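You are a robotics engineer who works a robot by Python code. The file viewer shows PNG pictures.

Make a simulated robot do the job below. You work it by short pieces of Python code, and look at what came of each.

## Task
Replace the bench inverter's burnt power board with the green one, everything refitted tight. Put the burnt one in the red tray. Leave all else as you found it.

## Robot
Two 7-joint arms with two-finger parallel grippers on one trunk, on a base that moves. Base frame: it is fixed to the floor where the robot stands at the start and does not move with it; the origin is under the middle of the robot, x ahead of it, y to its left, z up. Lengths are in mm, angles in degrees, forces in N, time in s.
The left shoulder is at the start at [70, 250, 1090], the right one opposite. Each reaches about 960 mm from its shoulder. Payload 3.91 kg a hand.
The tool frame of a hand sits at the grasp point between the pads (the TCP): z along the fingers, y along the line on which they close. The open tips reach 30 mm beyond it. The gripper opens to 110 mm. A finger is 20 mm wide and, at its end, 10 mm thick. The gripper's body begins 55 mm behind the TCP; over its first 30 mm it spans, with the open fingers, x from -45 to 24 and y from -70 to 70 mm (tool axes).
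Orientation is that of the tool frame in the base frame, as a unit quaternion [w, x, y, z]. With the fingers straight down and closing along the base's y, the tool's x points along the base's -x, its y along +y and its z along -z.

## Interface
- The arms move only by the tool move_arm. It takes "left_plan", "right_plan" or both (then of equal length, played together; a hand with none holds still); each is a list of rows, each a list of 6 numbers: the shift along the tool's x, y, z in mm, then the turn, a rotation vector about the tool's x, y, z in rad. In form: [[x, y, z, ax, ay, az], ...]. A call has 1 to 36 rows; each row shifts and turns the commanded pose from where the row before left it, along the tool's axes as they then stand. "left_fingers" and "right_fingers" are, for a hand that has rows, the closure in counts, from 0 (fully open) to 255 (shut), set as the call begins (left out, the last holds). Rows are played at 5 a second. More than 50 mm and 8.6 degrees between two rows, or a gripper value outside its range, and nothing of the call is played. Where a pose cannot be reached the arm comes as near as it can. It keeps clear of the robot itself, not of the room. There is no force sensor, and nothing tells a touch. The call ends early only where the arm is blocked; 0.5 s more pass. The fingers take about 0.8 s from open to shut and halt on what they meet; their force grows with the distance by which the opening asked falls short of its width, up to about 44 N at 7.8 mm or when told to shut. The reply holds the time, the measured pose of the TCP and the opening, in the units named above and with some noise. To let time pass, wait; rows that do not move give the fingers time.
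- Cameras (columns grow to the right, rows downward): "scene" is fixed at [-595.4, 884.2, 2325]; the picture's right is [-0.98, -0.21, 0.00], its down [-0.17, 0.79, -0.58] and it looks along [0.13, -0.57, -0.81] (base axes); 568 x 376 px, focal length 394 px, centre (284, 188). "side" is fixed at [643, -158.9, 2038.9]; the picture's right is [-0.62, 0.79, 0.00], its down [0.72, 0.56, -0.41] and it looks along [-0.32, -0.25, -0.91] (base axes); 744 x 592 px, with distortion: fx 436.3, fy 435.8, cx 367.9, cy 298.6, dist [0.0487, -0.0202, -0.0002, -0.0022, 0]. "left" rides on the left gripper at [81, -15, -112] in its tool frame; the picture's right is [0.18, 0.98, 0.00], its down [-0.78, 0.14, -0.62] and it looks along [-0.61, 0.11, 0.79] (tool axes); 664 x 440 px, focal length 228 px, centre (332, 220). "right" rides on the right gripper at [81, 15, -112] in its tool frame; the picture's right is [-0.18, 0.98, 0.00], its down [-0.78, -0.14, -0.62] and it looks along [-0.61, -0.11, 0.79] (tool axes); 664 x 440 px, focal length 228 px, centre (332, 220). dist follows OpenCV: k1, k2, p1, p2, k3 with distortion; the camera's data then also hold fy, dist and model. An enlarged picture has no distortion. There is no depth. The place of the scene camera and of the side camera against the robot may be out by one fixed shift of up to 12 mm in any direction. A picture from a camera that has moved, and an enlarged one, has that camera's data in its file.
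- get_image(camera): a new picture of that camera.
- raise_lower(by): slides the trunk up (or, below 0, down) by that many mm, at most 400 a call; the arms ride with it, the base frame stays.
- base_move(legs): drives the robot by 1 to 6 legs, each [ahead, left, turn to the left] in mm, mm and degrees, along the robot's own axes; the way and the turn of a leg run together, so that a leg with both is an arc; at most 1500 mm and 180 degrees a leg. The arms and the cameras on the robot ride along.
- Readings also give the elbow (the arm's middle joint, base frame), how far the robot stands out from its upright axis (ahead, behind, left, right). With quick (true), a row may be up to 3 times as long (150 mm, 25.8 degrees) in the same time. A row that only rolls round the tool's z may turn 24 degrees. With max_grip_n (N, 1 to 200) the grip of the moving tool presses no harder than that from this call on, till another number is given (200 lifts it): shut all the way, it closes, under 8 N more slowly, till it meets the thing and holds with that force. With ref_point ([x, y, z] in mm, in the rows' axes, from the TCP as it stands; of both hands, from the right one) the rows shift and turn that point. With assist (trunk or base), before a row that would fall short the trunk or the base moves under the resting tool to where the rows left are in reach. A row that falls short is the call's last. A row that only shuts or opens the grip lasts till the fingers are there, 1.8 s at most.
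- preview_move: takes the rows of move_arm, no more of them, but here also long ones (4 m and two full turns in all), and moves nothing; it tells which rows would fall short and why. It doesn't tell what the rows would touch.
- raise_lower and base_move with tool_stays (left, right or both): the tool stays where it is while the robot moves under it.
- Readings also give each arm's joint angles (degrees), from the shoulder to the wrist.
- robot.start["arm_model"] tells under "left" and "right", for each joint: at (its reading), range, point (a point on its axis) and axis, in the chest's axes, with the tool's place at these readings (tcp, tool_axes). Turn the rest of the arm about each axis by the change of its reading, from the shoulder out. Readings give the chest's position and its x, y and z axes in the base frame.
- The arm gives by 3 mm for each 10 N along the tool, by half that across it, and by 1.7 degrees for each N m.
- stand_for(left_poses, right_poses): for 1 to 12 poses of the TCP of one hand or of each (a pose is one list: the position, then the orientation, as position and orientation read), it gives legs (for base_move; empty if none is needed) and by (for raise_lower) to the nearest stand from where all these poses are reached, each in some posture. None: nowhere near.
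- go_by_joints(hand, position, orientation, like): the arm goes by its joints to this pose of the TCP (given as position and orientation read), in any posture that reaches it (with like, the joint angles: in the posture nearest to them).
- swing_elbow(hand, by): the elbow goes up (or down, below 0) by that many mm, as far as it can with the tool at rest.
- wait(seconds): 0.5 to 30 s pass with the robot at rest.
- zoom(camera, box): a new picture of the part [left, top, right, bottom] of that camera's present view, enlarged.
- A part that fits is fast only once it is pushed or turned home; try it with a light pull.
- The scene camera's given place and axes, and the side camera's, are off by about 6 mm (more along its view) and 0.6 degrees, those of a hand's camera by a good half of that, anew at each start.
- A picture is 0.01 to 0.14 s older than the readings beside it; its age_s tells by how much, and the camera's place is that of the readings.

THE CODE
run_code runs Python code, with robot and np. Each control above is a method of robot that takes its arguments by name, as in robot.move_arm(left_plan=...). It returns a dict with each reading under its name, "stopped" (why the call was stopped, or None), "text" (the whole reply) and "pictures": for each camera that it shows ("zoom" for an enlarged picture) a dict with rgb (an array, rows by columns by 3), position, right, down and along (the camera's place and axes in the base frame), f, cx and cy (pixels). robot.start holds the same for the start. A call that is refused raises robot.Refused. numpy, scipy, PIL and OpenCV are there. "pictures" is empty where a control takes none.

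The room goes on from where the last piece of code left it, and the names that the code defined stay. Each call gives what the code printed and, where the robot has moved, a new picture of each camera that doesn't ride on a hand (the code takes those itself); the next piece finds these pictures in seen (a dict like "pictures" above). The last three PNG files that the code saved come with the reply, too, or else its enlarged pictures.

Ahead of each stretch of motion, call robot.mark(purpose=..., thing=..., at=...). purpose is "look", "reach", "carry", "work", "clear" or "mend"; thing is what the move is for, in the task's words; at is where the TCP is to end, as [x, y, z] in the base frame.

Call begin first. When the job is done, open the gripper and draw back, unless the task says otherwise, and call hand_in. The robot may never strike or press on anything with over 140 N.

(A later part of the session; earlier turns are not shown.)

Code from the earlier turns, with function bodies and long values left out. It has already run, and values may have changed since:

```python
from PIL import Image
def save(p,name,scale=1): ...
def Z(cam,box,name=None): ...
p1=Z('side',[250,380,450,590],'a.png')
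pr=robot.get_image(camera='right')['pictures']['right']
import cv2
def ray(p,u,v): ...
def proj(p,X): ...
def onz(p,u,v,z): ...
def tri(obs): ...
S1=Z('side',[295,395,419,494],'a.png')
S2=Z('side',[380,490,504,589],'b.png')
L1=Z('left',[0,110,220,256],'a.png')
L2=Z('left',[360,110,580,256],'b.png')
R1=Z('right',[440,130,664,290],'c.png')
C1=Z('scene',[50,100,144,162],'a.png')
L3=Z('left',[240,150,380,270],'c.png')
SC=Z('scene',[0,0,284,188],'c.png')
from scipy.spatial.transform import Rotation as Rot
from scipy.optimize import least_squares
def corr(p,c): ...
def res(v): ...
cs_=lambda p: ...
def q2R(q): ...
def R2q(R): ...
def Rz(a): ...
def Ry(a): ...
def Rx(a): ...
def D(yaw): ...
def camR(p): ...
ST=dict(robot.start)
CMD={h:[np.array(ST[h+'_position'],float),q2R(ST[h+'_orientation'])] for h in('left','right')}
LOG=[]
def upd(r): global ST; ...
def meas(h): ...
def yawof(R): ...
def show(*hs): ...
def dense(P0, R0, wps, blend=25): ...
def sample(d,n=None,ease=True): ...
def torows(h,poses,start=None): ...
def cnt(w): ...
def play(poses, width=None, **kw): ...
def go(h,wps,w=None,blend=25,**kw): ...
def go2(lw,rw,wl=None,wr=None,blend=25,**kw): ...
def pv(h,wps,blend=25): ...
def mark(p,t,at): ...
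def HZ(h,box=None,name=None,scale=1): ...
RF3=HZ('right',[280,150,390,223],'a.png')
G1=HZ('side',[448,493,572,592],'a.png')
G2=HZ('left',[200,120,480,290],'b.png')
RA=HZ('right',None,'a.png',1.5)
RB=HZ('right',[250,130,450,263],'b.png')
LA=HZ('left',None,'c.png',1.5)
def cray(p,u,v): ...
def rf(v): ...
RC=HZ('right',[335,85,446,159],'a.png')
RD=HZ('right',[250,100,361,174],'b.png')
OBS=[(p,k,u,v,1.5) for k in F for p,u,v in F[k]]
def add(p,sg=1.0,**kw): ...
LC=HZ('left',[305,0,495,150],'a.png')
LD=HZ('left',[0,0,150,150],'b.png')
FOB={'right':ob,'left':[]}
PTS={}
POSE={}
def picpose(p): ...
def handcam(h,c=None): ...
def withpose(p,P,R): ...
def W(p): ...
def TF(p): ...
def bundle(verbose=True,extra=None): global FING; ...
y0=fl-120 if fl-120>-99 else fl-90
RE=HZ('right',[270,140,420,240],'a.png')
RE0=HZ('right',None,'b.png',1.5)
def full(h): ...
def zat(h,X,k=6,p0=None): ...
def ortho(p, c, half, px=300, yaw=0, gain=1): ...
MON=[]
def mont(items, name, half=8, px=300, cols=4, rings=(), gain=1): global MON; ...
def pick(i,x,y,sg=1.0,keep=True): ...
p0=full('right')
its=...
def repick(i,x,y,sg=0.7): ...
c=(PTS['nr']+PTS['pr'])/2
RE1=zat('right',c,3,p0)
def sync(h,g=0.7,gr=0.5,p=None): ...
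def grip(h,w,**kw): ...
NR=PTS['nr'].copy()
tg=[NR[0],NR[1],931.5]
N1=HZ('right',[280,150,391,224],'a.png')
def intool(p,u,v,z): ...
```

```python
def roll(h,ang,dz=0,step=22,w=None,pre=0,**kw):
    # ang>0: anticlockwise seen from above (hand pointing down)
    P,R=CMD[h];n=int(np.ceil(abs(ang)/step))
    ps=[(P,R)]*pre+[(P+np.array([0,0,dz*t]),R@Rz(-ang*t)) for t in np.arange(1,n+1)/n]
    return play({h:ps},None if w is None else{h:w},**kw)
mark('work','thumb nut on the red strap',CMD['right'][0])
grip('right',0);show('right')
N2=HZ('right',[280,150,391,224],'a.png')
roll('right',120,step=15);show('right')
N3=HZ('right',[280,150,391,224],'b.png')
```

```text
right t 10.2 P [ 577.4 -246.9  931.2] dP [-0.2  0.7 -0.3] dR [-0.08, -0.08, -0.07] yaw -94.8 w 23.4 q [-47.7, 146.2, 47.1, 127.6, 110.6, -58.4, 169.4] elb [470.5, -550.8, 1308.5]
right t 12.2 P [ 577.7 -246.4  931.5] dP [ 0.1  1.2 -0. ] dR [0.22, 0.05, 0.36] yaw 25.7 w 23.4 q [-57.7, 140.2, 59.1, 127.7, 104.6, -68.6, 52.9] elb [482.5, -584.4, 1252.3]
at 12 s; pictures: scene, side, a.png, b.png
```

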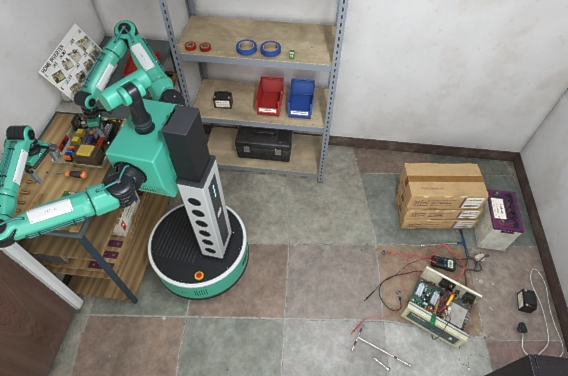

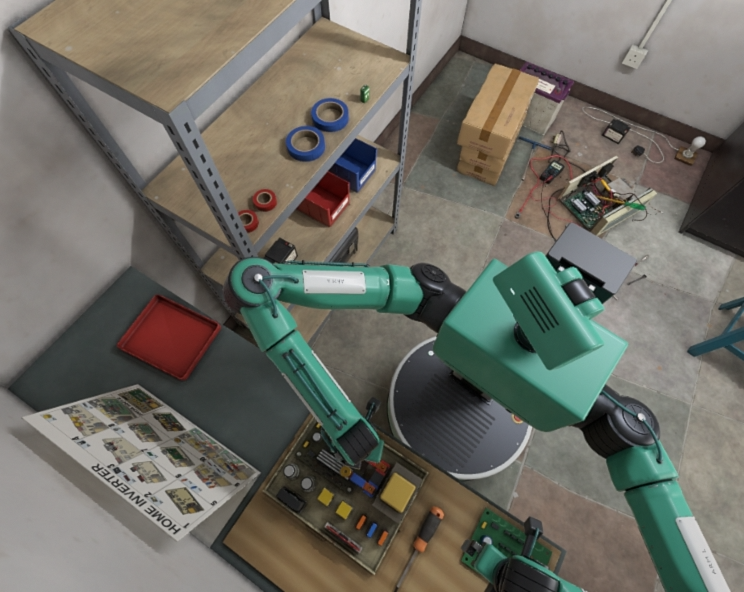

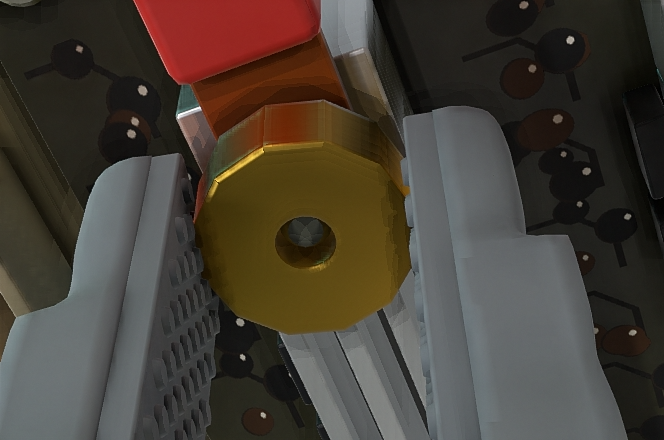

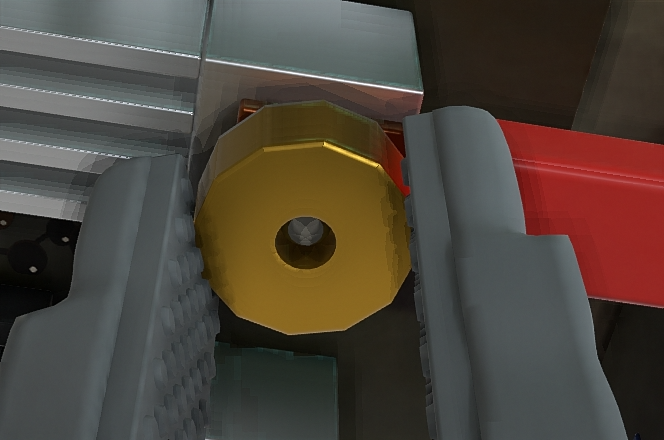

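```python
try:
    roll('right',210,dz=1.5,step=21)
except robot.Refused as e:
    print('refused',e)
show('right')
N4=HZ('right',[280,150,391,224],'a.png')
```

```text
right t 14.6 P [ 577.7 -247.1  930.9] dP [ 0.1  0.5 -2.1] dR [-0.0, -0.0, -0.11] yaw -124.8 w 23.2 q [-60.0, 139.0, 62.1, 127.6, 103.8, -71.1, -156.5] elb [485.3, -587.7, 1237.3]
at 15 s; pictures: scene, side, a.png
```

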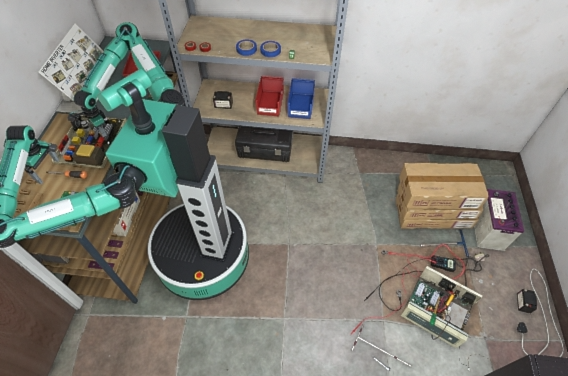

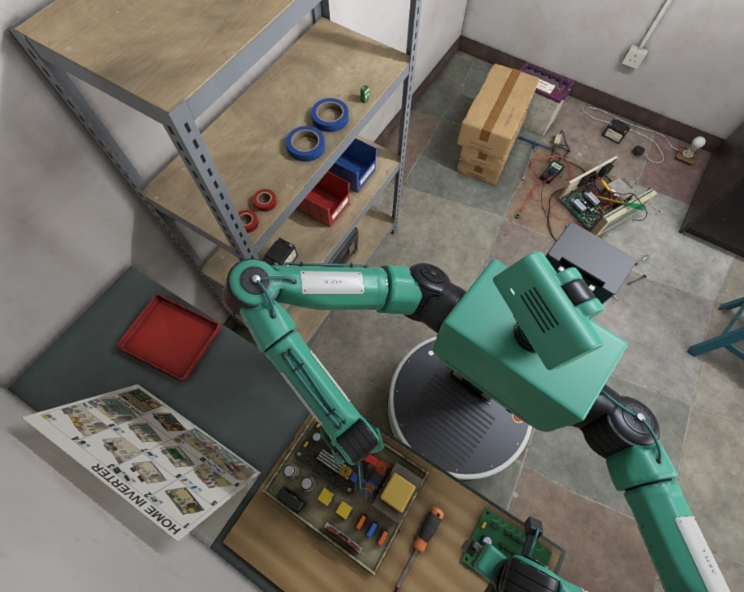

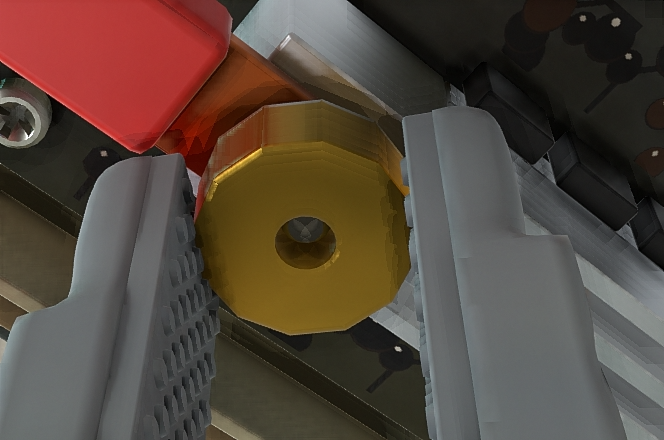

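```python
for p in(N1,N2,N3,N4):
    print(picpose(p)[0],p['meas'][0],p['cmd'][0])
im=np.hstack([cv2.resize(p['rgb'][200:280,265:345],None,fx=4,fy=4,interpolation=cv2.INTER_CUBIC) for p in(N1,N2,N3,N4)])
Image.fromarray(np.clip(im*1.8,0,255).astype(np.uint8)).save('a.png')
p0=full('right')
its=[(zat('right',PTS[k],p0=p0),k,PTS[k],14 if k[0]=='n' else 7) for k in('nb','pr','pb','B','D')]
mont(its,'b.png',cols=5,px=240)
```

```text
[ 577.2 -247.2  931.5] [ 577.4 -246.9  931.1] [ 577.6 -247.6  931.5]
[ 577.2 -247.2  931.5] [ 577.4 -246.9  931.2] [ 577.6 -247.6  931.5]
[ 578.  -247.   931.2] [ 577.7 -246.4  931.5] [ 577.6 -247.6  931.5]
[ 577.9 -247.5  931.5] [ 577.7 -247.1  930.9] [ 577.6 -247.6  933. ]
at 15 s; pictures: a.png, b.png
```

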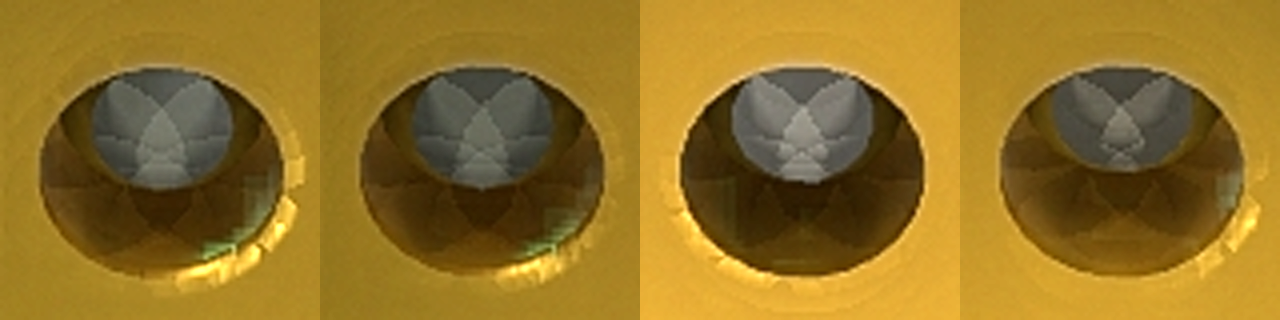

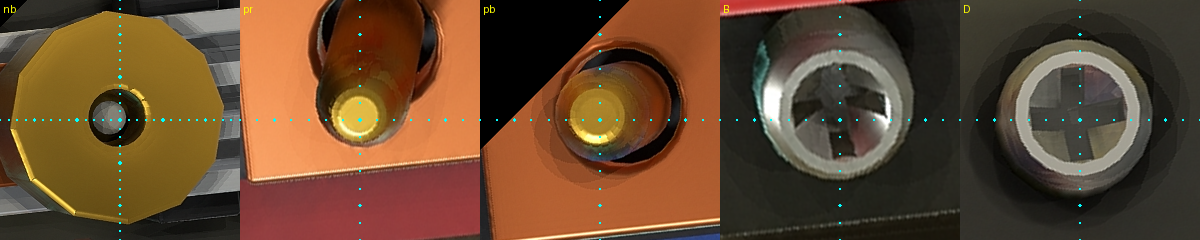

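```python
for i,xy in enumerate([(117,117),(356,116),(597,117),(842,111),(1078,113)]): pick(i,*xy,sg=0.7)
def nutstroke(zg,pull=2.5,ang=330):
    h='right'
    roll(h,-ang,dz=zg-CMD[h][0][2],step=23.6,w=32,pre=1)
    roll(h,ang,dz=ang/360+pull,step=22,w=0,pre=1)
    show(h);return HZ(h,[280,150,391,224])
def holes(ps,name='a.png'):
    im=np.hstack([cv2.resize(p['rgb'][190:290,255:355],None,fx=3,fy=3,interpolation=cv2.INTER_CUBIC) for p in ps])
    Image.fromarray(np.clip(im*1.6,0,255).astype(np.uint8)).save(name)
N5=nutstroke(932.4)
holes([N2,N4,N5]);save(N5,'b.png')
```

```text
right t 22.1 P [ 577.6 -247.2  933.6] dP [-0.   0.4 -2.2] dR [-0.11, 0.2, 0.25] yaw -124.5 w 22.2 q [-58.6, 139.7, 60.5, 127.5, 104.6, -70.0, -157.1] elb [485.6, -584.4, 1245.4]
at 22 s; pictures: scene, side, a.png, b.png
```

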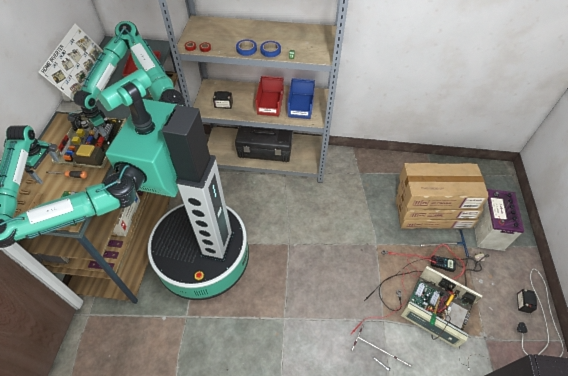

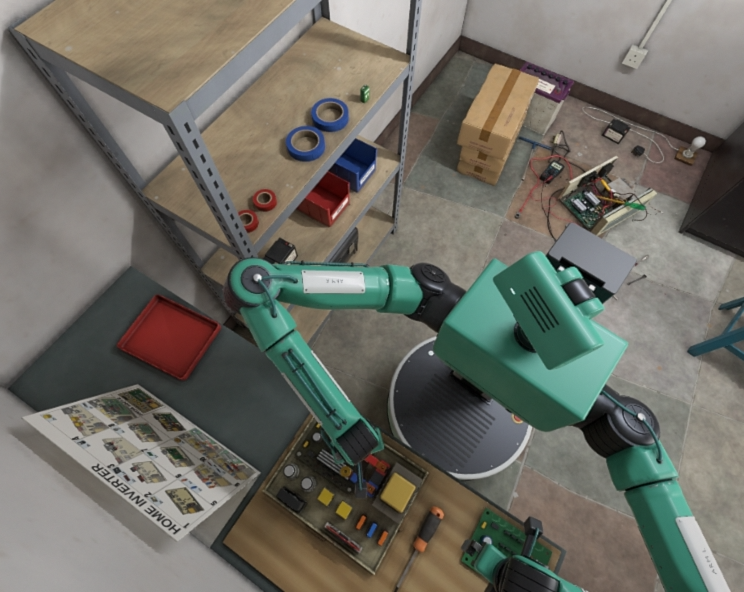

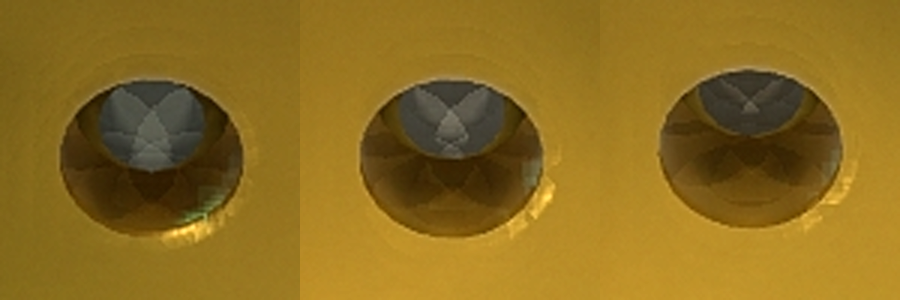

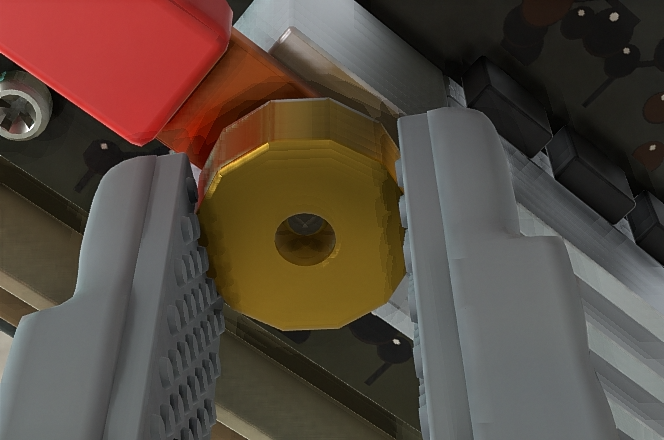

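```python
NS=[N5];zg=933.2
for i in range(2):
    p=nutstroke(zg,pull=3);NS.append(p);zg+=0.92
    dz=picpose(p)[0][2]-CMD['right'][0][2];print('lag',dz)
    if dz>-1.5: break
holes(NS);save(NS[-1],'b.png')
```

```text
right t 30.0 P [ 577.7 -247.1  933.3] dP [ 0.1  0.5 -3.8] dR [0.05, 0.15, 0.15] yaw -124.6 w 23.8 q [-58.4, 139.6, 60.5, 127.6, 104.7, -69.9, -157.0] elb [481.2, -585.5, 1244.1]
lag -3.6101510731286908
right t 37.5 P [ 577.9 -247.5  935.7] dP [ 0.3  0.1 -2.3] dR [-0.16, 0.3, 0.25] yaw -124.5 w 23.3 q [-58.4, 139.6, 60.7, 127.4, 105.1, -70.4, -157.3] elb [484.1, -583.1, 1247.8]
lag -1.7463200389948952
at 38 s; pictures: scene, side, a.png, b.png
```

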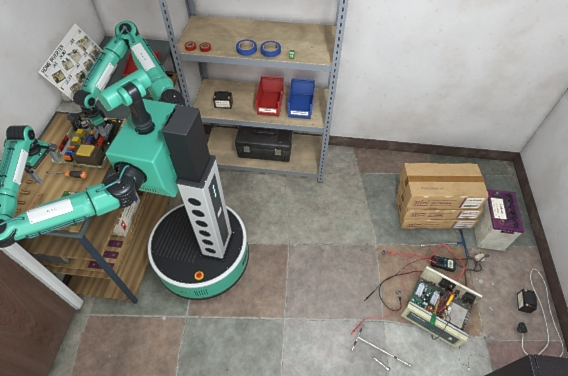

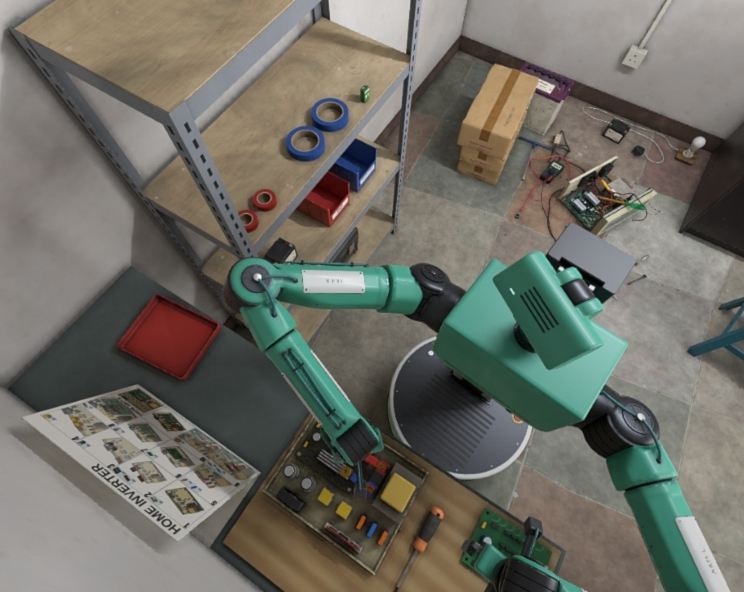

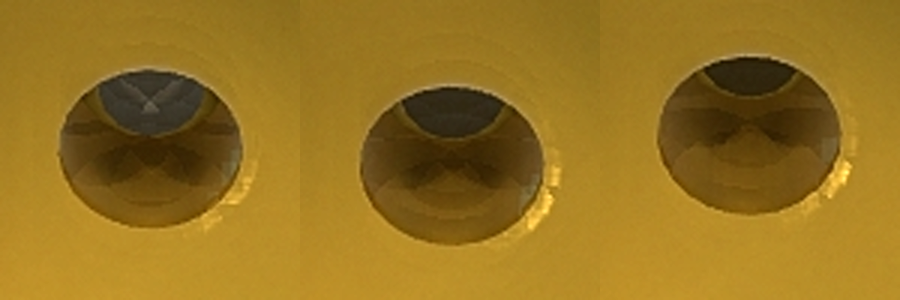

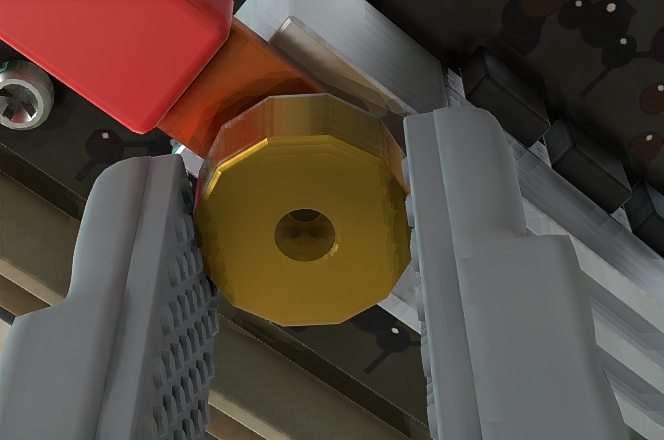

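```python
p=nutstroke(934.3,pull=2.5);NS.append(p)
print('lag',picpose(p)[0][2]-CMD['right'][0][2])
holes(NS[-3:]);save(NS[-1],'b.png')
```

```text
right t 45.3 P [ 578.4 -247.6  937.1] dP [ 0.8  0.  -0.6] dR [-0.11, 0.2, 0.25] yaw -124.5 w 22.0 q [-57.9, 139.6, 60.7, 127.3, 105.6, -70.5, -157.5] elb [482.5, -582.2, 1248.5]
lag 0.22587876093416526
at 45 s; pictures: scene, side, a.png, b.png
```

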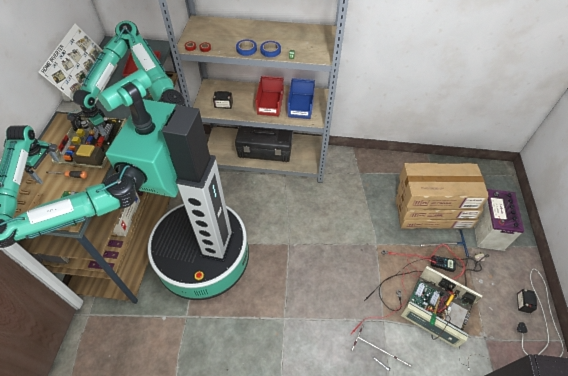

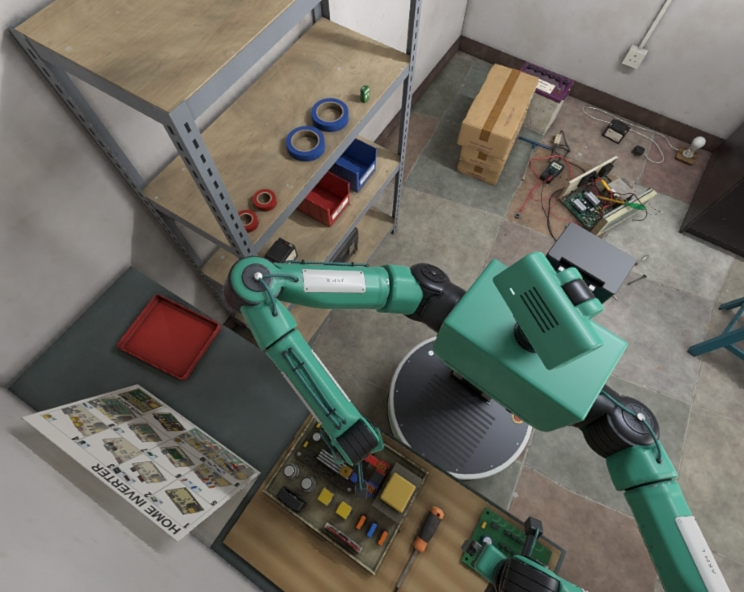

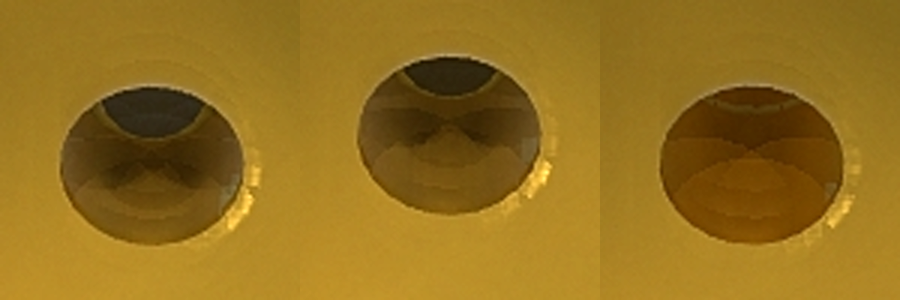

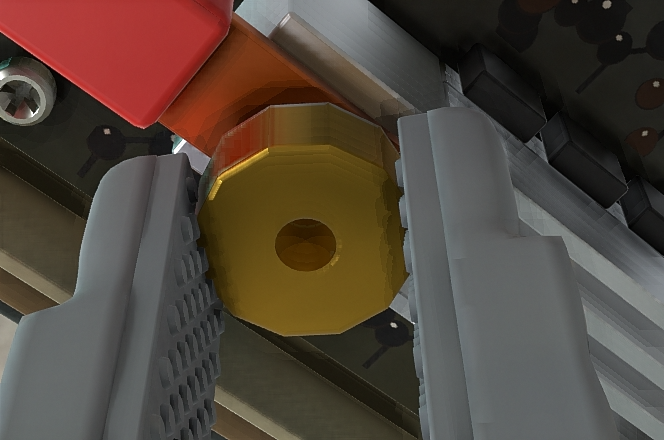

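```python
bundle(False)
for k in('nr','nb','A','B','C','D','gA','gB','gC','gD','gcap','tip','hole','post3','post4'): print(k,PTS[k])
def sweep(pa,pb,c,half,zs,px=160,hp=12):
    out=[]
    for z in zs:
        g=[]
        for p in(pa,pb):
            a=ortho(p,[c[0],c[1],z],half,px).astype(np.float32).mean(2);a=cv2.GaussianBlur(a,(0,0),1.2)-cv2.GaussianBlur(a,(0,0),hp);g.append((a-a.mean())/a.std())
        out.append((g[0]*g[1]).mean())
    out=np.array(out);return zs[out.argmax()],out.max().round(2)
zs=np.arange(830,870,0.5)
print('wood',sweep(S2,L3,[560,35],25,zs),sweep(S2,RA,[640,40],30,zs),sweep(S2,LA,[640,40],30,zs),sweep(L3,LA,[560,35],25,zs))
M1=HZ('side',[200,340,340,451],'a.png')
mont([(p,'m',[560,-440,845]) for p in(M1,RA,pr,SC)],'b.png',half=80,px=400,cols=2,gain=1.5)
```

```text
nr [ 577.8 -247.6  907.8]
nb [ 633.6 -241.7  907.8]
A [ 563.2 -374.7  869.9]
B [ 546.8 -222.6  870.3]
C [ 674.9 -362.6  870. ]
D [ 658.6 -210.8  870.4]
gA [489.8  81.  859.3]
gB [473.6 232.1 858.9]
gC [601.3  92.9 859.7]
gD [584.6 243.7 860.2]
gcap [543.5 104.6 890.4]
tip [758.3   4.1 855.6]
hole [569.4 -12.3 881.6]
post3 [ 811.8 -828.8  849. ]
post4 [ 768.7 -414.5  842.3]
wood (np.float64(850.0), np.float32(0.89)) (np.float64(862.5), np.float32(0.36)) (np.float64(849.5), np.float32(0.89)) (np.float64(850.0), np.float32(0.85))
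at 45 s; pictures: a.png, b.png
```

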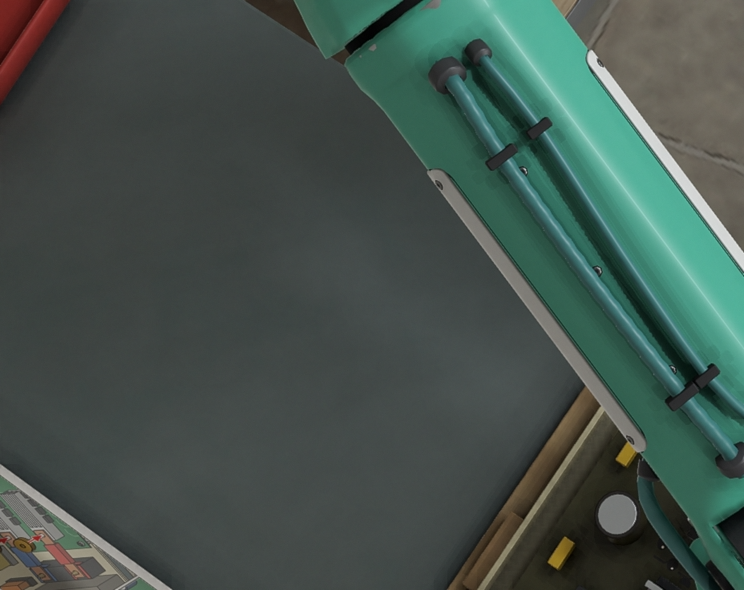

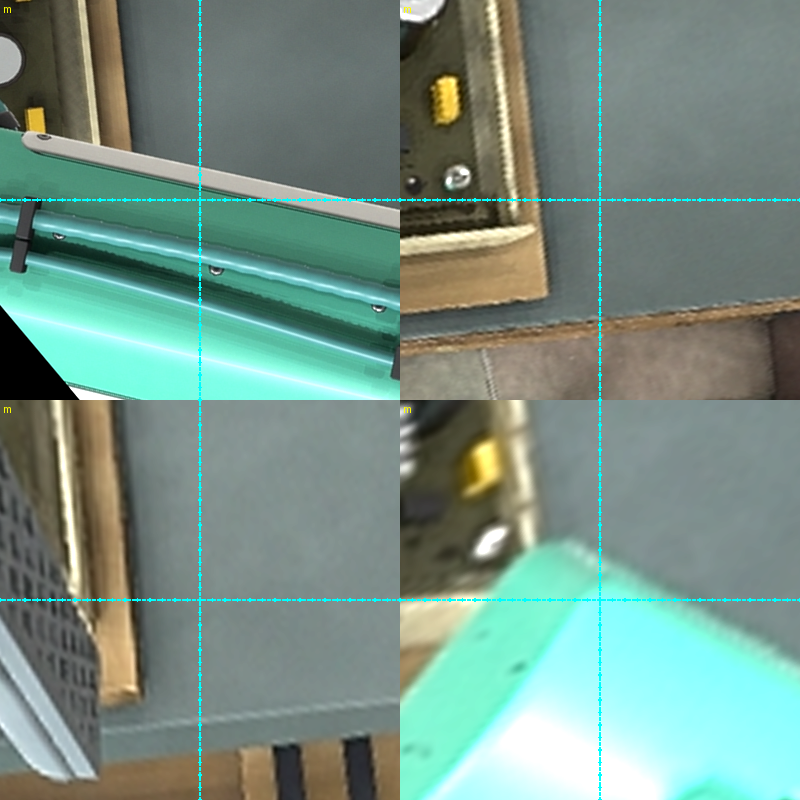

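```python
print(tri([(W(G1),707,343),(W(L2),634,22),(W(G2),446,24)]),tri([(W(G1),675,348),(W(L2),603,52),(W(G2),423,42),(W(LC),634,20)]))
for pa,pb in((M1,RA),(M1,pr),(RA,pr)):
    print([sweep(pa,pb,c,35,np.arange(820,865,1.),px=60,hp=14) for c in([640,-490],[660,-560],[690,-480])])
pv('right',[([577.8,-247.6,975],None),([600,-360,975],D(175)),([690,-470,900],D(96)),([690,-470,876],D(96))])
```

```text
(array([438.9, 270.7, 839.8]), array([0.1, 0.5, 0.5])) (array([449.4, 258.7, 848.3]), array([0.4, 0.3, 0.1, 0.2]))
[(np.float64(841.0), np.float32(0.57)), (np.float64(837.0), np.float32(0.87)), (np.float64(836.0), np.float32(0.54))]
[(np.float64(841.0), np.float32(0.28)), (np.float64(835.0), np.float32(0.67)), (np.float64(847.0), np.float32(0.06))]
[(np.float64(842.0), np.float32(0.6)), (np.float64(835.0), np.float32(0.71)), (np.float64(845.0), np.float32(0.2))]
every row is in reach
at 45 s; pictures: scene, side
```

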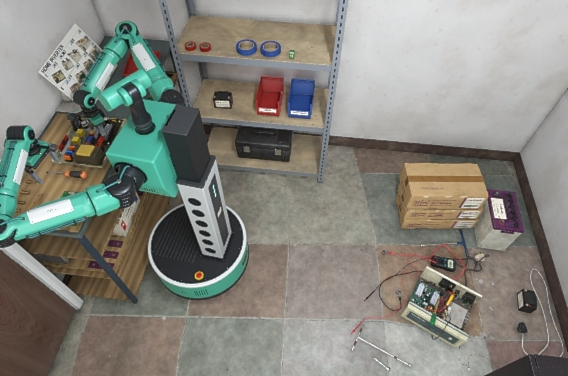

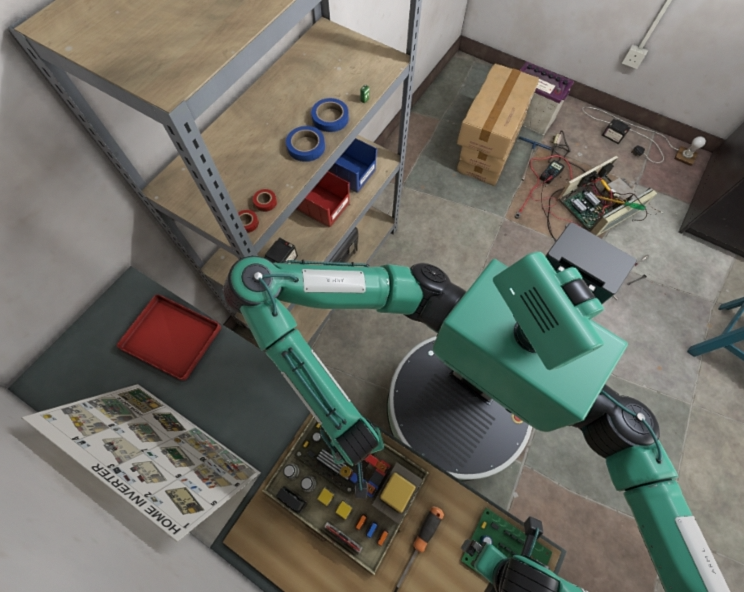

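```python
AX=np.degrees(np.arctan2(*((PTS['C']-PTS['A']+PTS['D']-PTS['B'])[[1,0]])));AX2=np.degrees(np.arctan2(*((PTS['B']-PTS['A']+PTS['D']-PTS['C'])[[1,0]])))-90
print(AX,AX2);AX=(AX+AX2)/2
O=PTS['nr'].copy()
def UV(u,v,z): return np.r_[(O+Rz(AX)@np.array([u,v,0.]))[:2],z]
def uv(X): return np.r_[(Rz(-AX)@(np.array(X)-O))[:2],X[2]]
for k in('nb','pr','pb','A','B','C','D','cap','gA','gB','gC','gD','gcap','gs1','gs2','tip','hole','post1','post4'): print(k,uv(PTS[k]))
for k,o in dict(cap1=[(RB,291,328),(p1,248,296),(C1,203,139)],cap2=[(RB,186,353),(p1,200,258),(C1,229,96)],fan=[(p1,163,328),(RE0,857/1.5,315/1.5)],fan2=[(p1,219,374),(RE0,897/1.5,213/1.5)],
   trafo=[(p1,460,320),(RA,690/1.5,254/1.5)],card=[(R1,411,379),(p1,400,487),(RA,693/1.5,345/1.5)]).items():
    X,e=tri([(W(p),u,v) for p,u,v in o]);print(k,uv(X),e)
print('wood far',uv(onz(W(p1),15,457,850)))
```

```text
6.112654739521765 6.1352459119362095
nb [ 56.1  -0.  907.8]
pr [ -0.   70.3 903. ]
pb [ 56.1  70.2 903. ]
A [ -28.1 -124.8  869.9]
B [-28.1  28.1 870.3]
C [  84.3 -124.7  870. ]
D [ 84.3  28.  870.4]
cap [  27.7 -106.4  898.1]
gA [-52.4 336.1 859.3]
gB [-52.4 488.1 858.9]
gC [ 59.7 336.1 859.7]
gD [ 59.2 487.8 860.2]
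gcap [  3.5 353.8 890.4]
gs1 [-24.4 460.3 858.7]
gs2 [ 31.7 460.5 858.8]
tip [206.4 231.  855.6]
hole [ 16.7 234.8 881.6]
post1 [ 321.  -183.2 1109.7]
post4 [ 172.  -186.3  842.3]
cap1 [128.7 -64.3 898.6] [0.8 0.8 0.8]
cap2 [ 126.9 -115.6  900.7] [0.6 0.3 0.3]
fan [ 183.6 -109.2  911.3] [3.1 3.1]
fan2 [188.3 -49.3 907.8] [1.3 1.3]
trafo [ 49.9  95.6 936.5] [0.1 0.1]
card [177.3 119.6 904. ] [1.  0.4 1.2]
wood far [ 337.7 -161.8  850. ]
at 45 s; pictures: none, as the robot has not moved
```

```python
def vert(p,top,bot,ztop):
    X=onz(p,*top,ztop);zs=np.arange(-40,40,.05)+ztop
    e=[np.linalg.norm(proj(p,[X[0],X[1],z])-bot) for z in zs];return zs[np.argmin(e)],np.min(e)
print('nut bottom',vert(W(N1),(264,145),(264,105),907.8))
SPOT={'nr':UV(240,-65,850),'nb':UV(280,-65,850)}
P=CMD['right'][0]
tg=SPOT['nr']+[0,0,50]
mark('carry','thumb nut of the red strap',tg)
go('right',[(P+[0,0,18],None,12),(P+[0,0,38],None,25),(UV(120,-35,980),D(170)),(UV(240,-65,965),D(AX+90)),(tg,D(AX+90),25)],blend=12)
show('right')
N6=HZ('right',[250,110,420,223],'a.png')
```

```text
nut bottom (np.float64(898.2499999999982), np.float64(2.250019606656383))
right t 49.5 P [ 786.  -283.1  969.1] dP [-37.4   3.6  69.1] dR [0.42, -0.22, 21.77] yaw 117.9 w 22.0 q [-65.8, 146.4, 64.4, 88.8, 110.4, -78.8, -69.1] elb [525.5, -545.5, 1222.9]
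at 49 s; pictures: scene, side, a.png
```

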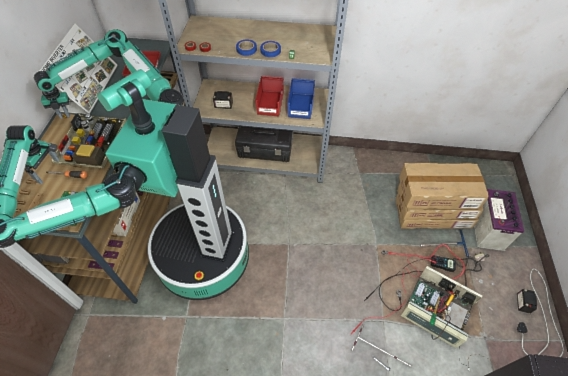

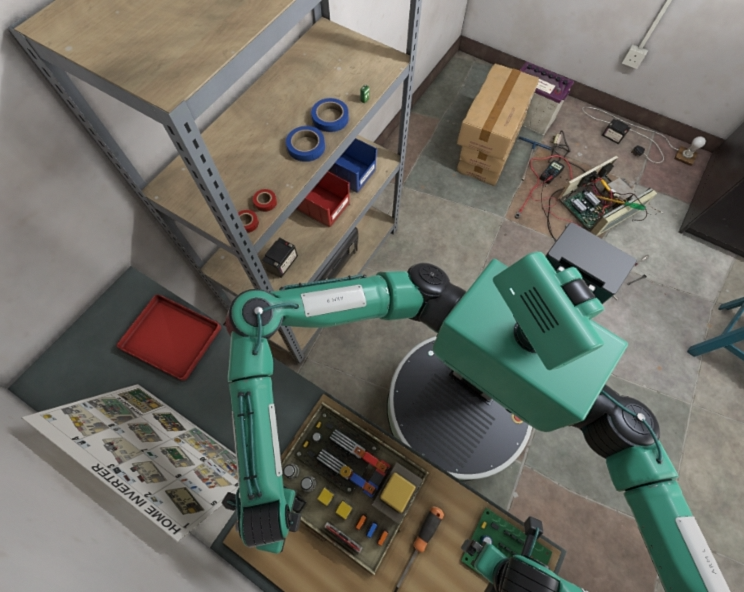

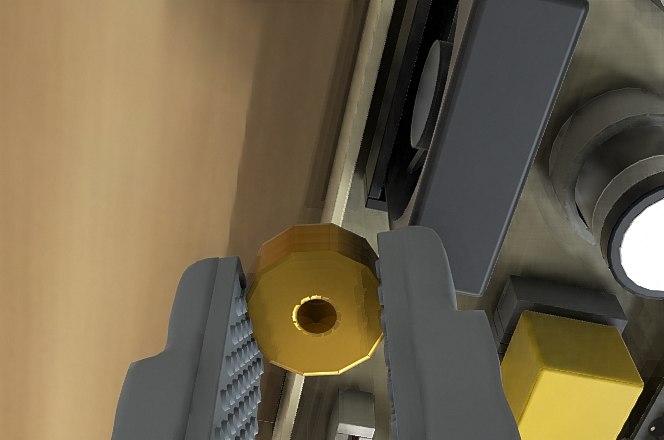

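```python
print(LOG[-1]['text'])
AM=robot.start['arm_model']
def chest(): return np.array(ST['chest position'],float),np.array(ST['chest axes'],float).T
def fk(h,q,ch=None):
    m=AM[h];R=np.eye(3);t=np.zeros(3);pts=[]
    for i in range(7):
        a=np.array(m['axis'][i]);p=np.array(m['point'][i]);pts.append(R@p+t)
        Ri=Rot.from_rotvec(a/np.linalg.norm(a)*np.radians(q[i]-m['at'][i])).as_matrix()
        t=R@(p-Ri@p)+t;R=R@Ri
    c,C=ch or chest()
    return c+C@(R@np.array(m['tcp'])+t),C@R@np.array(m['tool_axes']).T,np.array([c+C@p for p in pts])
def ik(h,P,R,q0,ch=None,wq=0.02):
    lo,hi=np.array(AM[h]['range']).T;q0=np.array(q0,float)
    def f(q):
        a,B,_=fk(h,q,ch);return np.r_[a-P,Rot.from_matrix(B@R.T).as_rotvec()*300,(q-q0)*wq]
    s=least_squares(f,np.clip(q0,lo+1,hi-1),bounds=(lo,hi));return s.x,np.linalg.norm(s.fun[:6])
q=ST['right_joint angles'];a,B,pts=fk('right',q);print(a,yawof(B),pts[3])
c,C=chest();ch2=(c+[0,100,0],C)
for tgt,yw in(([560,-480,1000],6),([600,-480,1000],6),([560,-480,1000],60),([640,-470,980],60)):
  for seed in([60,75,-60,115,110,-95,0],[90,60,-90,115,110,-95,0]):
    q1,e=ik('right',np.array(tgt,float),D(yw),seed,ch2)
    T=np.linspace(0,1,11);path=[fk('right',np.array(q)+(q1-q)*t,ch2) for t in T]
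    P0=path[0][0];dv=(path[-1][0]-P0);dv/=np.linalg.norm(dv)
    print(tgt,yw,q1,round(e,1),'dev',max(np.linalg.norm(np.cross(p[0]-P0,dv)) for p in path).round(),'minz',min(p[0][2] for p in path).round(),'elb y',min(p[2][3][1] for p in path).round())
print(np.array([np.r_[p[0],p[2][3],p[1][2,2]] for p in path]))
```

```text
time_s: 49.5
left_position: [589.2, 101.1, 1060.4]
left_orientation: [0.0, 0.001, 1.0, 0.001]
left_gripper_width: 110.1
left_joint angles: [103.9, 48.3, -78.8, 121.5, 109.5, -103.2, 76.4]
left_elbow: [480.2, 445.5, 1158.9]
right_position: [786.0, -283.1, 969.1]
right_orientation: [-0.004, 0.857, -0.516, -0.001]
right_gripper_width: 22.0
right_joint angles: [-65.8, 146.4, 64.4, 88.8, 110.4, -78.8, -69.1]
right_elbow: [525.5, -545.5, 1222.9]
right hand out of reach, approached as far as the arm can: row 19 (row 19: joint 1, 2 at its end (1 is at the shoulder); short by 7.0 mm and 4.0 degrees)
right joints allow a turn about the tool's z of: [240.0, -100.0]
trunk travel left (down, up): [-525.0, 415.0]
robot x, y, heading: [139.0, -89.3, -0.0]
stands out: [707.0, 290.0, 610.0, 542.0]
chest position: [144.2, -90.7, 1090.4]
chest axes: [[1.0, 0.0, -0.0038], [0.0, 1.0, -0.0002], [0.0038, 0.0002, 1.0]]
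[ 784.1 -281.8  972.8] 117.89474207196741 [ 527.5 -545.  1224. ]
[560, -480, 1000] 6 [  68.4   88.6  -52.1  117.3   97.3 -104.7   23.4] 0.0 dev 155.0 minz 973.0 elb y -639.0
[560, -480, 1000] 6 [  98.2   88.9  -82.3  117.3   97.7 -103.9   23.3] 0.0 dev 176.0 minz 973.0 elb y -639.0
[600, -480, 1000] 6 [  70.8   82.2  -53.5  111.3   94.1 -107.1   22.9] 0.0 dev 146.0 minz 973.0 elb y -638.0
[600, -480, 1000] 6 [  98.6   83.6  -83.9  111.3   96.4 -103.2   22.5] 0.0 dev 160.0 minz 973.0 elb y -639.0
[560, -480, 1000] 60 [  68.3   88.6  -52.   117.3   97.3 -104.7  -30.6] 0.0 dev 155.0 minz 973.0 elb y -639.0
[560, -480, 1000] 60 [  98.1   88.9  -82.2  117.3   97.7 -103.9  -30.7] 0.0 dev 176.0 minz 973.0 elb y -639.0
[640, -470, 980] 60 [  71.5   76.4  -56.4  106.4   90.3 -106.1  -31.2] 0.0 dev 148.0 minz 972.0 elb y -639.0
[640, -470, 980] 60 [ 97.   78.3 -86.1 106.4  94.5 -99.8 -31.5] 0.0 dev 159.0 minz 962.0 elb y -639.0
[[ 784.1 -181.8  972.8  527.5 -445.  1224.    -1. ]
 [ 781.8 -315.1 1041.5  458.6 -486.2 1285.6   -1. ]
 [ 743.2 -438.  1098.   378.4 -524.3 1316.6   -1. ]
 [ 681.7 -538.2 1124.4  299.2 -558.2 1316.    -0.9]
 [ 618.4 -607.1 1115.2  233.3 -587.  1287.8   -1. ]
 [ 572.3 -640.9 1078.2  189.9 -609.9 1240.4   -1. ]
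 [ 553.7 -641.2 1029.9  174.  -626.3 1185.4   -1. ]
 [ 561.3 -614.1  987.9  185.2 -636.  1135.1   -1. ]
 [ 585.9 -569.   963.9  218.3 -639.1 1100.7   -1. ]
 [ 615.2 -517.3  962.1  263.9 -635.8 1089.7   -1. ]
 [ 640.  -470.   980.   310.3 -626.5 1105.3   -1. ]]
at 49 s; pictures: none, as the robot has not moved
```

```python
_play=play
def play(poses,width=None,**kw):
    n=max(len(v) for v in poses.values());r=None
    poses={h:v+[v[-1]]*(n-len(v)) for h,v in poses.items()}
    for i in range(0,n,36):
        a=dict(kw)
        for h,v in poses.items():
            a[h+'_plan']=torows(h,v[i:i+36])
            if width and h in width and i==0: a[h+'_fingers']=cnt(width[h])
        r=upd(robot.move_arm(**a))
        bad=r.get('stopped') or 'out of reach' in r['text'] or 'blocked' in r['text']
        for h,v in poses.items(): CMD[h]=list(meas(h)) if bad else [v[i:i+36][-1][0].copy(),v[i:i+36][-1][1].copy()]
        extra=[l for l in r['text'].split('\n') if not l.startswith(('time_s','left_','right_','trunk','robot x','stands','chest')) and 'joints allow' not in l]
        if extra: print('!!',extra)
        if bad: raise RuntimeError('stopped')
    return r
SPOT={'nr':UV(60,-210,840),'nb':UV(108,-210,840)}
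tg=SPOT['nr']+[0,0,130]
q1,e=ik('right',tg,D(66),[72,74,-58,104,90,-106,-40],ch2);print(q1,e)
path=[fk('right',np.array(q)+(q1-q)*t,ch2) for t in np.linspace(0,1,11)]
print(np.array([np.r_[p[0],p[2][3]] for p in path]).round())
mark('mend','thumb nut of the red strap',[786,-183,969])
r=upd(robot.base_move(legs=[[0,100,0]]));print(ST['robot x, y, heading'],ST['right_position'])
mark('carry','thumb nut of the red strap',tg)
r=upd(robot.go_by_joints(hand='right',position=[float(x) for x in tg],orientation=R2q(D(66)),like=[float(x) for x in q1]))
print(r['text'])
CMD['right']=[tg.copy(),D(66)];CMD['left']=list(meas('left'));show()
N7=HZ('right',None,'a.png',1.5)
```

```text
[  72.3   72.6  -58.1  105.    88.8 -105.7  -35.2] 0.0005667145590313865
[[ 784. -182.  973.  528. -445. 1224.]
 [ 783. -307. 1033.  465. -489. 1274.]
 [ 750. -422. 1082.  393. -529. 1298.]
 [ 699. -516. 1106.  323. -564. 1296.]
 [ 644. -583. 1101.  264. -593. 1271.]
 [ 601. -619. 1072.  223. -615. 1227.]
 [ 580. -626. 1031.  206. -630. 1175.]
 [ 582. -605.  991.  214. -638. 1124.]
 [ 602. -564.  965.  243. -638. 1083.]
 [ 631. -509.  957.  290. -630. 1060.]
 [ 660. -450.  970.  343. -615. 1060.]]
[142.4, 10.1, -0.3] [787.1, -182.1, 969.1]
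Traceback (most recent call last):
  File "code34", line 26, in <module>
    r=upd(robot.go_by_joints(hand='right',position=[float(x) for x in tg],orientation=R2q(D(66)),like=[float(x) for x in q1]))
          ~~~~~~~~~~~~~~~~~~^^^^^^^^^^^^^^^^^^^^^^^^^^^^^^^^^^^^^^^^^^^^^^^^^^^^^^^^^^^^^^^^^^^^^^^^^^^^^^^^^^^^^^^^^^^^^^^^^
Refused: it found no way there; nothing moved
at 51 s; pictures: scene, side
```

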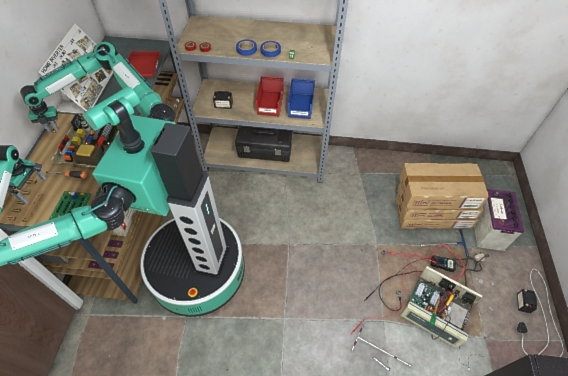

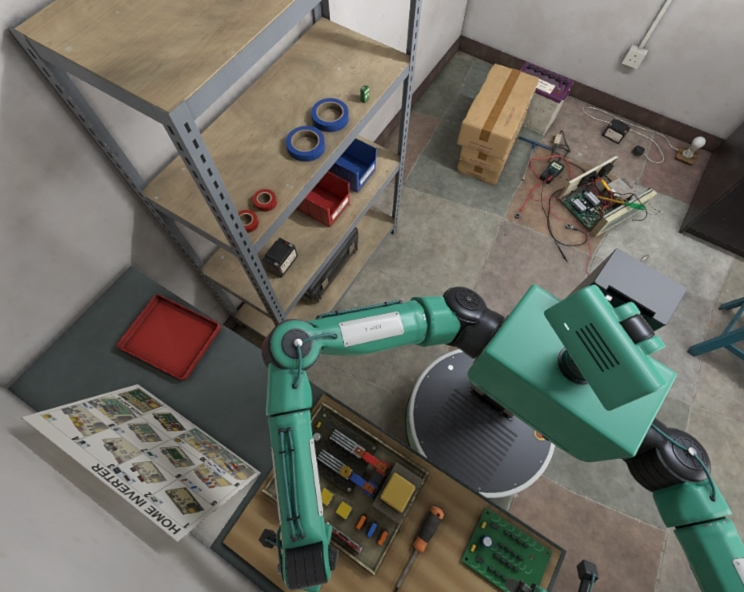

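```python
q=np.array(ST['right_joint angles'])
def segdev(path):
    A,B=path[0][0],path[-1][0];d=B-A
    return max(np.linalg.norm(p[0]-(A+d*np.clip((p[0]-A)@d/(d@d),0,1))) for p in path)
for uvz in((40,-230,1010),(20,-250,1010),(30,-240,1030),(0,-270,1020)):
  for s0 in(55,70):
    tg=UV(*uvz);q1,e=ik('right',tg,D(66),[s0,76,-s0+14,108,92,-104,-35])
    path=[fk('right',q+(q1-q)*t) for t in np.linspace(0,1,21)]
    print(uvz,q1,round(segdev(path)),round(min(p[0][2] for p in path)))
```

```text
(40, -230, 1010) [  63.4   72.5  -40.7  104.6   88.2 -114.7  -37.6] 165 972
(40, -230, 1010) [  74.2   75.2  -54.6  104.6   91.3 -110.4  -37.5] 175 972
(20, -250, 1010) [  61.    76.9  -39.3  105.4   89.8 -113.   -40.3] 143 972
(20, -250, 1010) [  73.1   79.3  -54.   105.4   92.3 -109.3  -40.3] 155 972
(30, -240, 1030) [  69.3   74.9  -45.4  104.1   90.9 -115.   -38.6] 155 972
(30, -240, 1030) [  75.8   76.3  -53.4  104.1   92.5 -112.7  -38.7] 161 972
(0, -270, 1020) [  59.9   81.   -38.   105.5   91.7 -112.5  -43.2] 130 972
(0, -270, 1020) [  73.1   82.8  -53.3  105.5   93.6 -109.7  -43.3] 136 972
at 51 s; pictures: none, as the robot has not moved
```

```python
tg=UV(25,-245,1005);q1,e=ik('right',tg,D(66),[72,76,-58,108,92,-104,-35]);print(q1)
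mark('carry','thumb nut of the red strap',tg)
r=upd(robot.go_by_joints(hand='right',position=[float(x) for x in tg],orientation=R2q(D(66)),like=[float(x) for x in q1]))
print(r['text'])
CMD['right']=[tg.copy(),D(66)];CMD['left']=list(meas('left'));show()
N7=HZ('right',None,'a.png',1.5)
```

```text
[  74.6   78.7  -56.4  105.5   92.2 -108.4  -39.7]
time_s: 57.7
left_position: [589.6, 199.5, 1058.8]
left_orientation: [0.0, 0.001, 1.0, 0.001]
left_gripper_width: 110.1
left_joint angles: [104.4, 48.3, -79.3, 121.3, 109.6, -102.9, 76.1]
left_elbow: [483.0, 545.2, 1160.2]
right_position: [629.8, -488.5, 1004.3]
right_orientation: [0.0, -0.542, 0.84, 0.001]
right_gripper_width: 22.0
right_joint angles: [75.9, 78.6, -57.2, 106.1, 92.6, -108.9, -38.6]
right_elbow: [304.6, -628.7, 1074.0]
trunk travel left (down, up): [-525.0, 415.0]
robot x, y, heading: [142.5, 9.9, -0.3]
stands out: [550.0, 290.0, 609.0, 714.0]
chest position: [143.6, 7.9, 1088.4]
chest axes: [[1.0, 0.0003, -0.0032], [-0.0003, 1.0, 0.0009], [0.0032, -0.0009, 1.0]]
left t 57.7 P [ 589.6  199.5 1058.8] dP [0. 0. 0.] dR [0.0, 0.0, 0.0] yaw -0.1 w 110.1 q [104.4, 48.3, -79.3, 121.3, 109.6, -102.9, 76.1] elb [483.0, 545.2, 1160.2]
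right t 57.7 P [ 629.8 -488.5 1004.3] dP [ 1.   0.1 -0.7] dR [0.1, 0.06, -0.34] yaw 65.7 w 22.0 q [75.9, 78.6, -57.2, 106.1, 92.6, -108.9, -38.6] elb [304.6, -628.7, 1074.0]
at 58 s; pictures: scene, side, a.png
```

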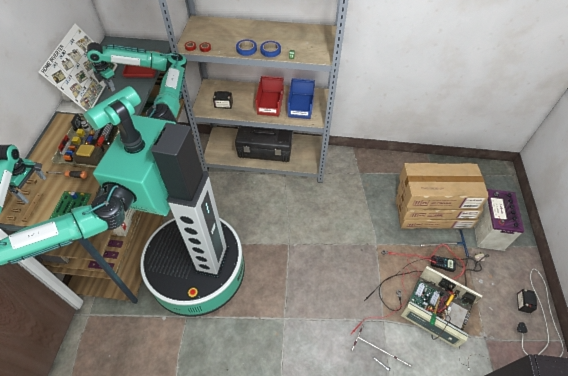

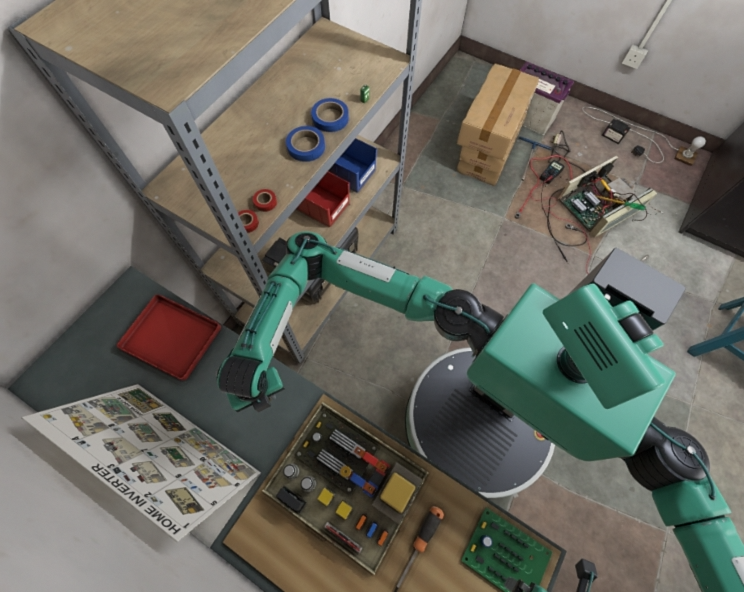

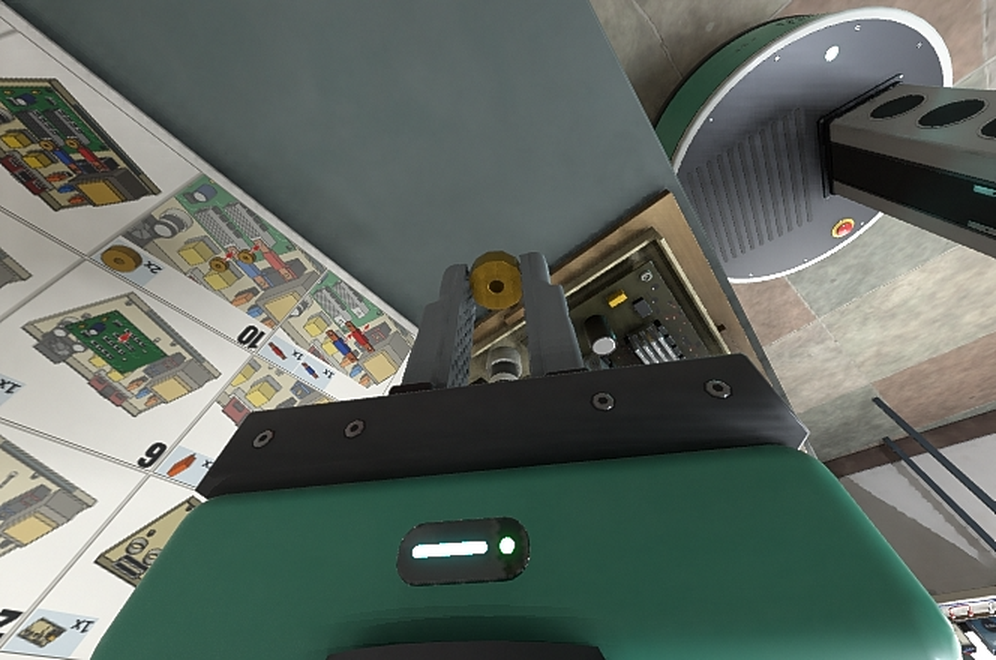

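```python
sync('right')
tg=SPOT['nr']+[0,0,31.5]
mark('carry','thumb nut of the red strap',tg)
go('right',[(SPOT['nr']+[0,0,70],D(66),35),(SPOT['nr']+[0,0,42],None,18),(tg,None,6)],blend=10)
show('right');N8=HZ('right',[280,150,391,224],'a.png');print(picpose(N8)[0])
N9=HZ('right',None,'b.png')
print([sweep(N9,N7,UV(u,v,0),25,np.arange(825,855,.5),px=60,hp=14) for u,v in([30,-250],[70,-260],[20,-210])])
```

```text
right t 59.7 P [ 659.7 -450.8  876.1] dP [-0.2 -0.8  4.6] dR [-0.1, -0.06, 0.17] yaw 66.2 w 22.0 q [64.5, 74.2, -63.6, 106.5, 83.9, -93.4, -35.6] elb [330.4, -624.1, 1048.8]
[ 659.4 -450.9  876.3]
[(np.float64(846.5), np.float32(0.4)), (np.float64(825.0), np.float32(0.23)), (np.float64(825.0), np.float32(0.55))]
at 60 s; pictures: scene, side, a.png, b.png
```

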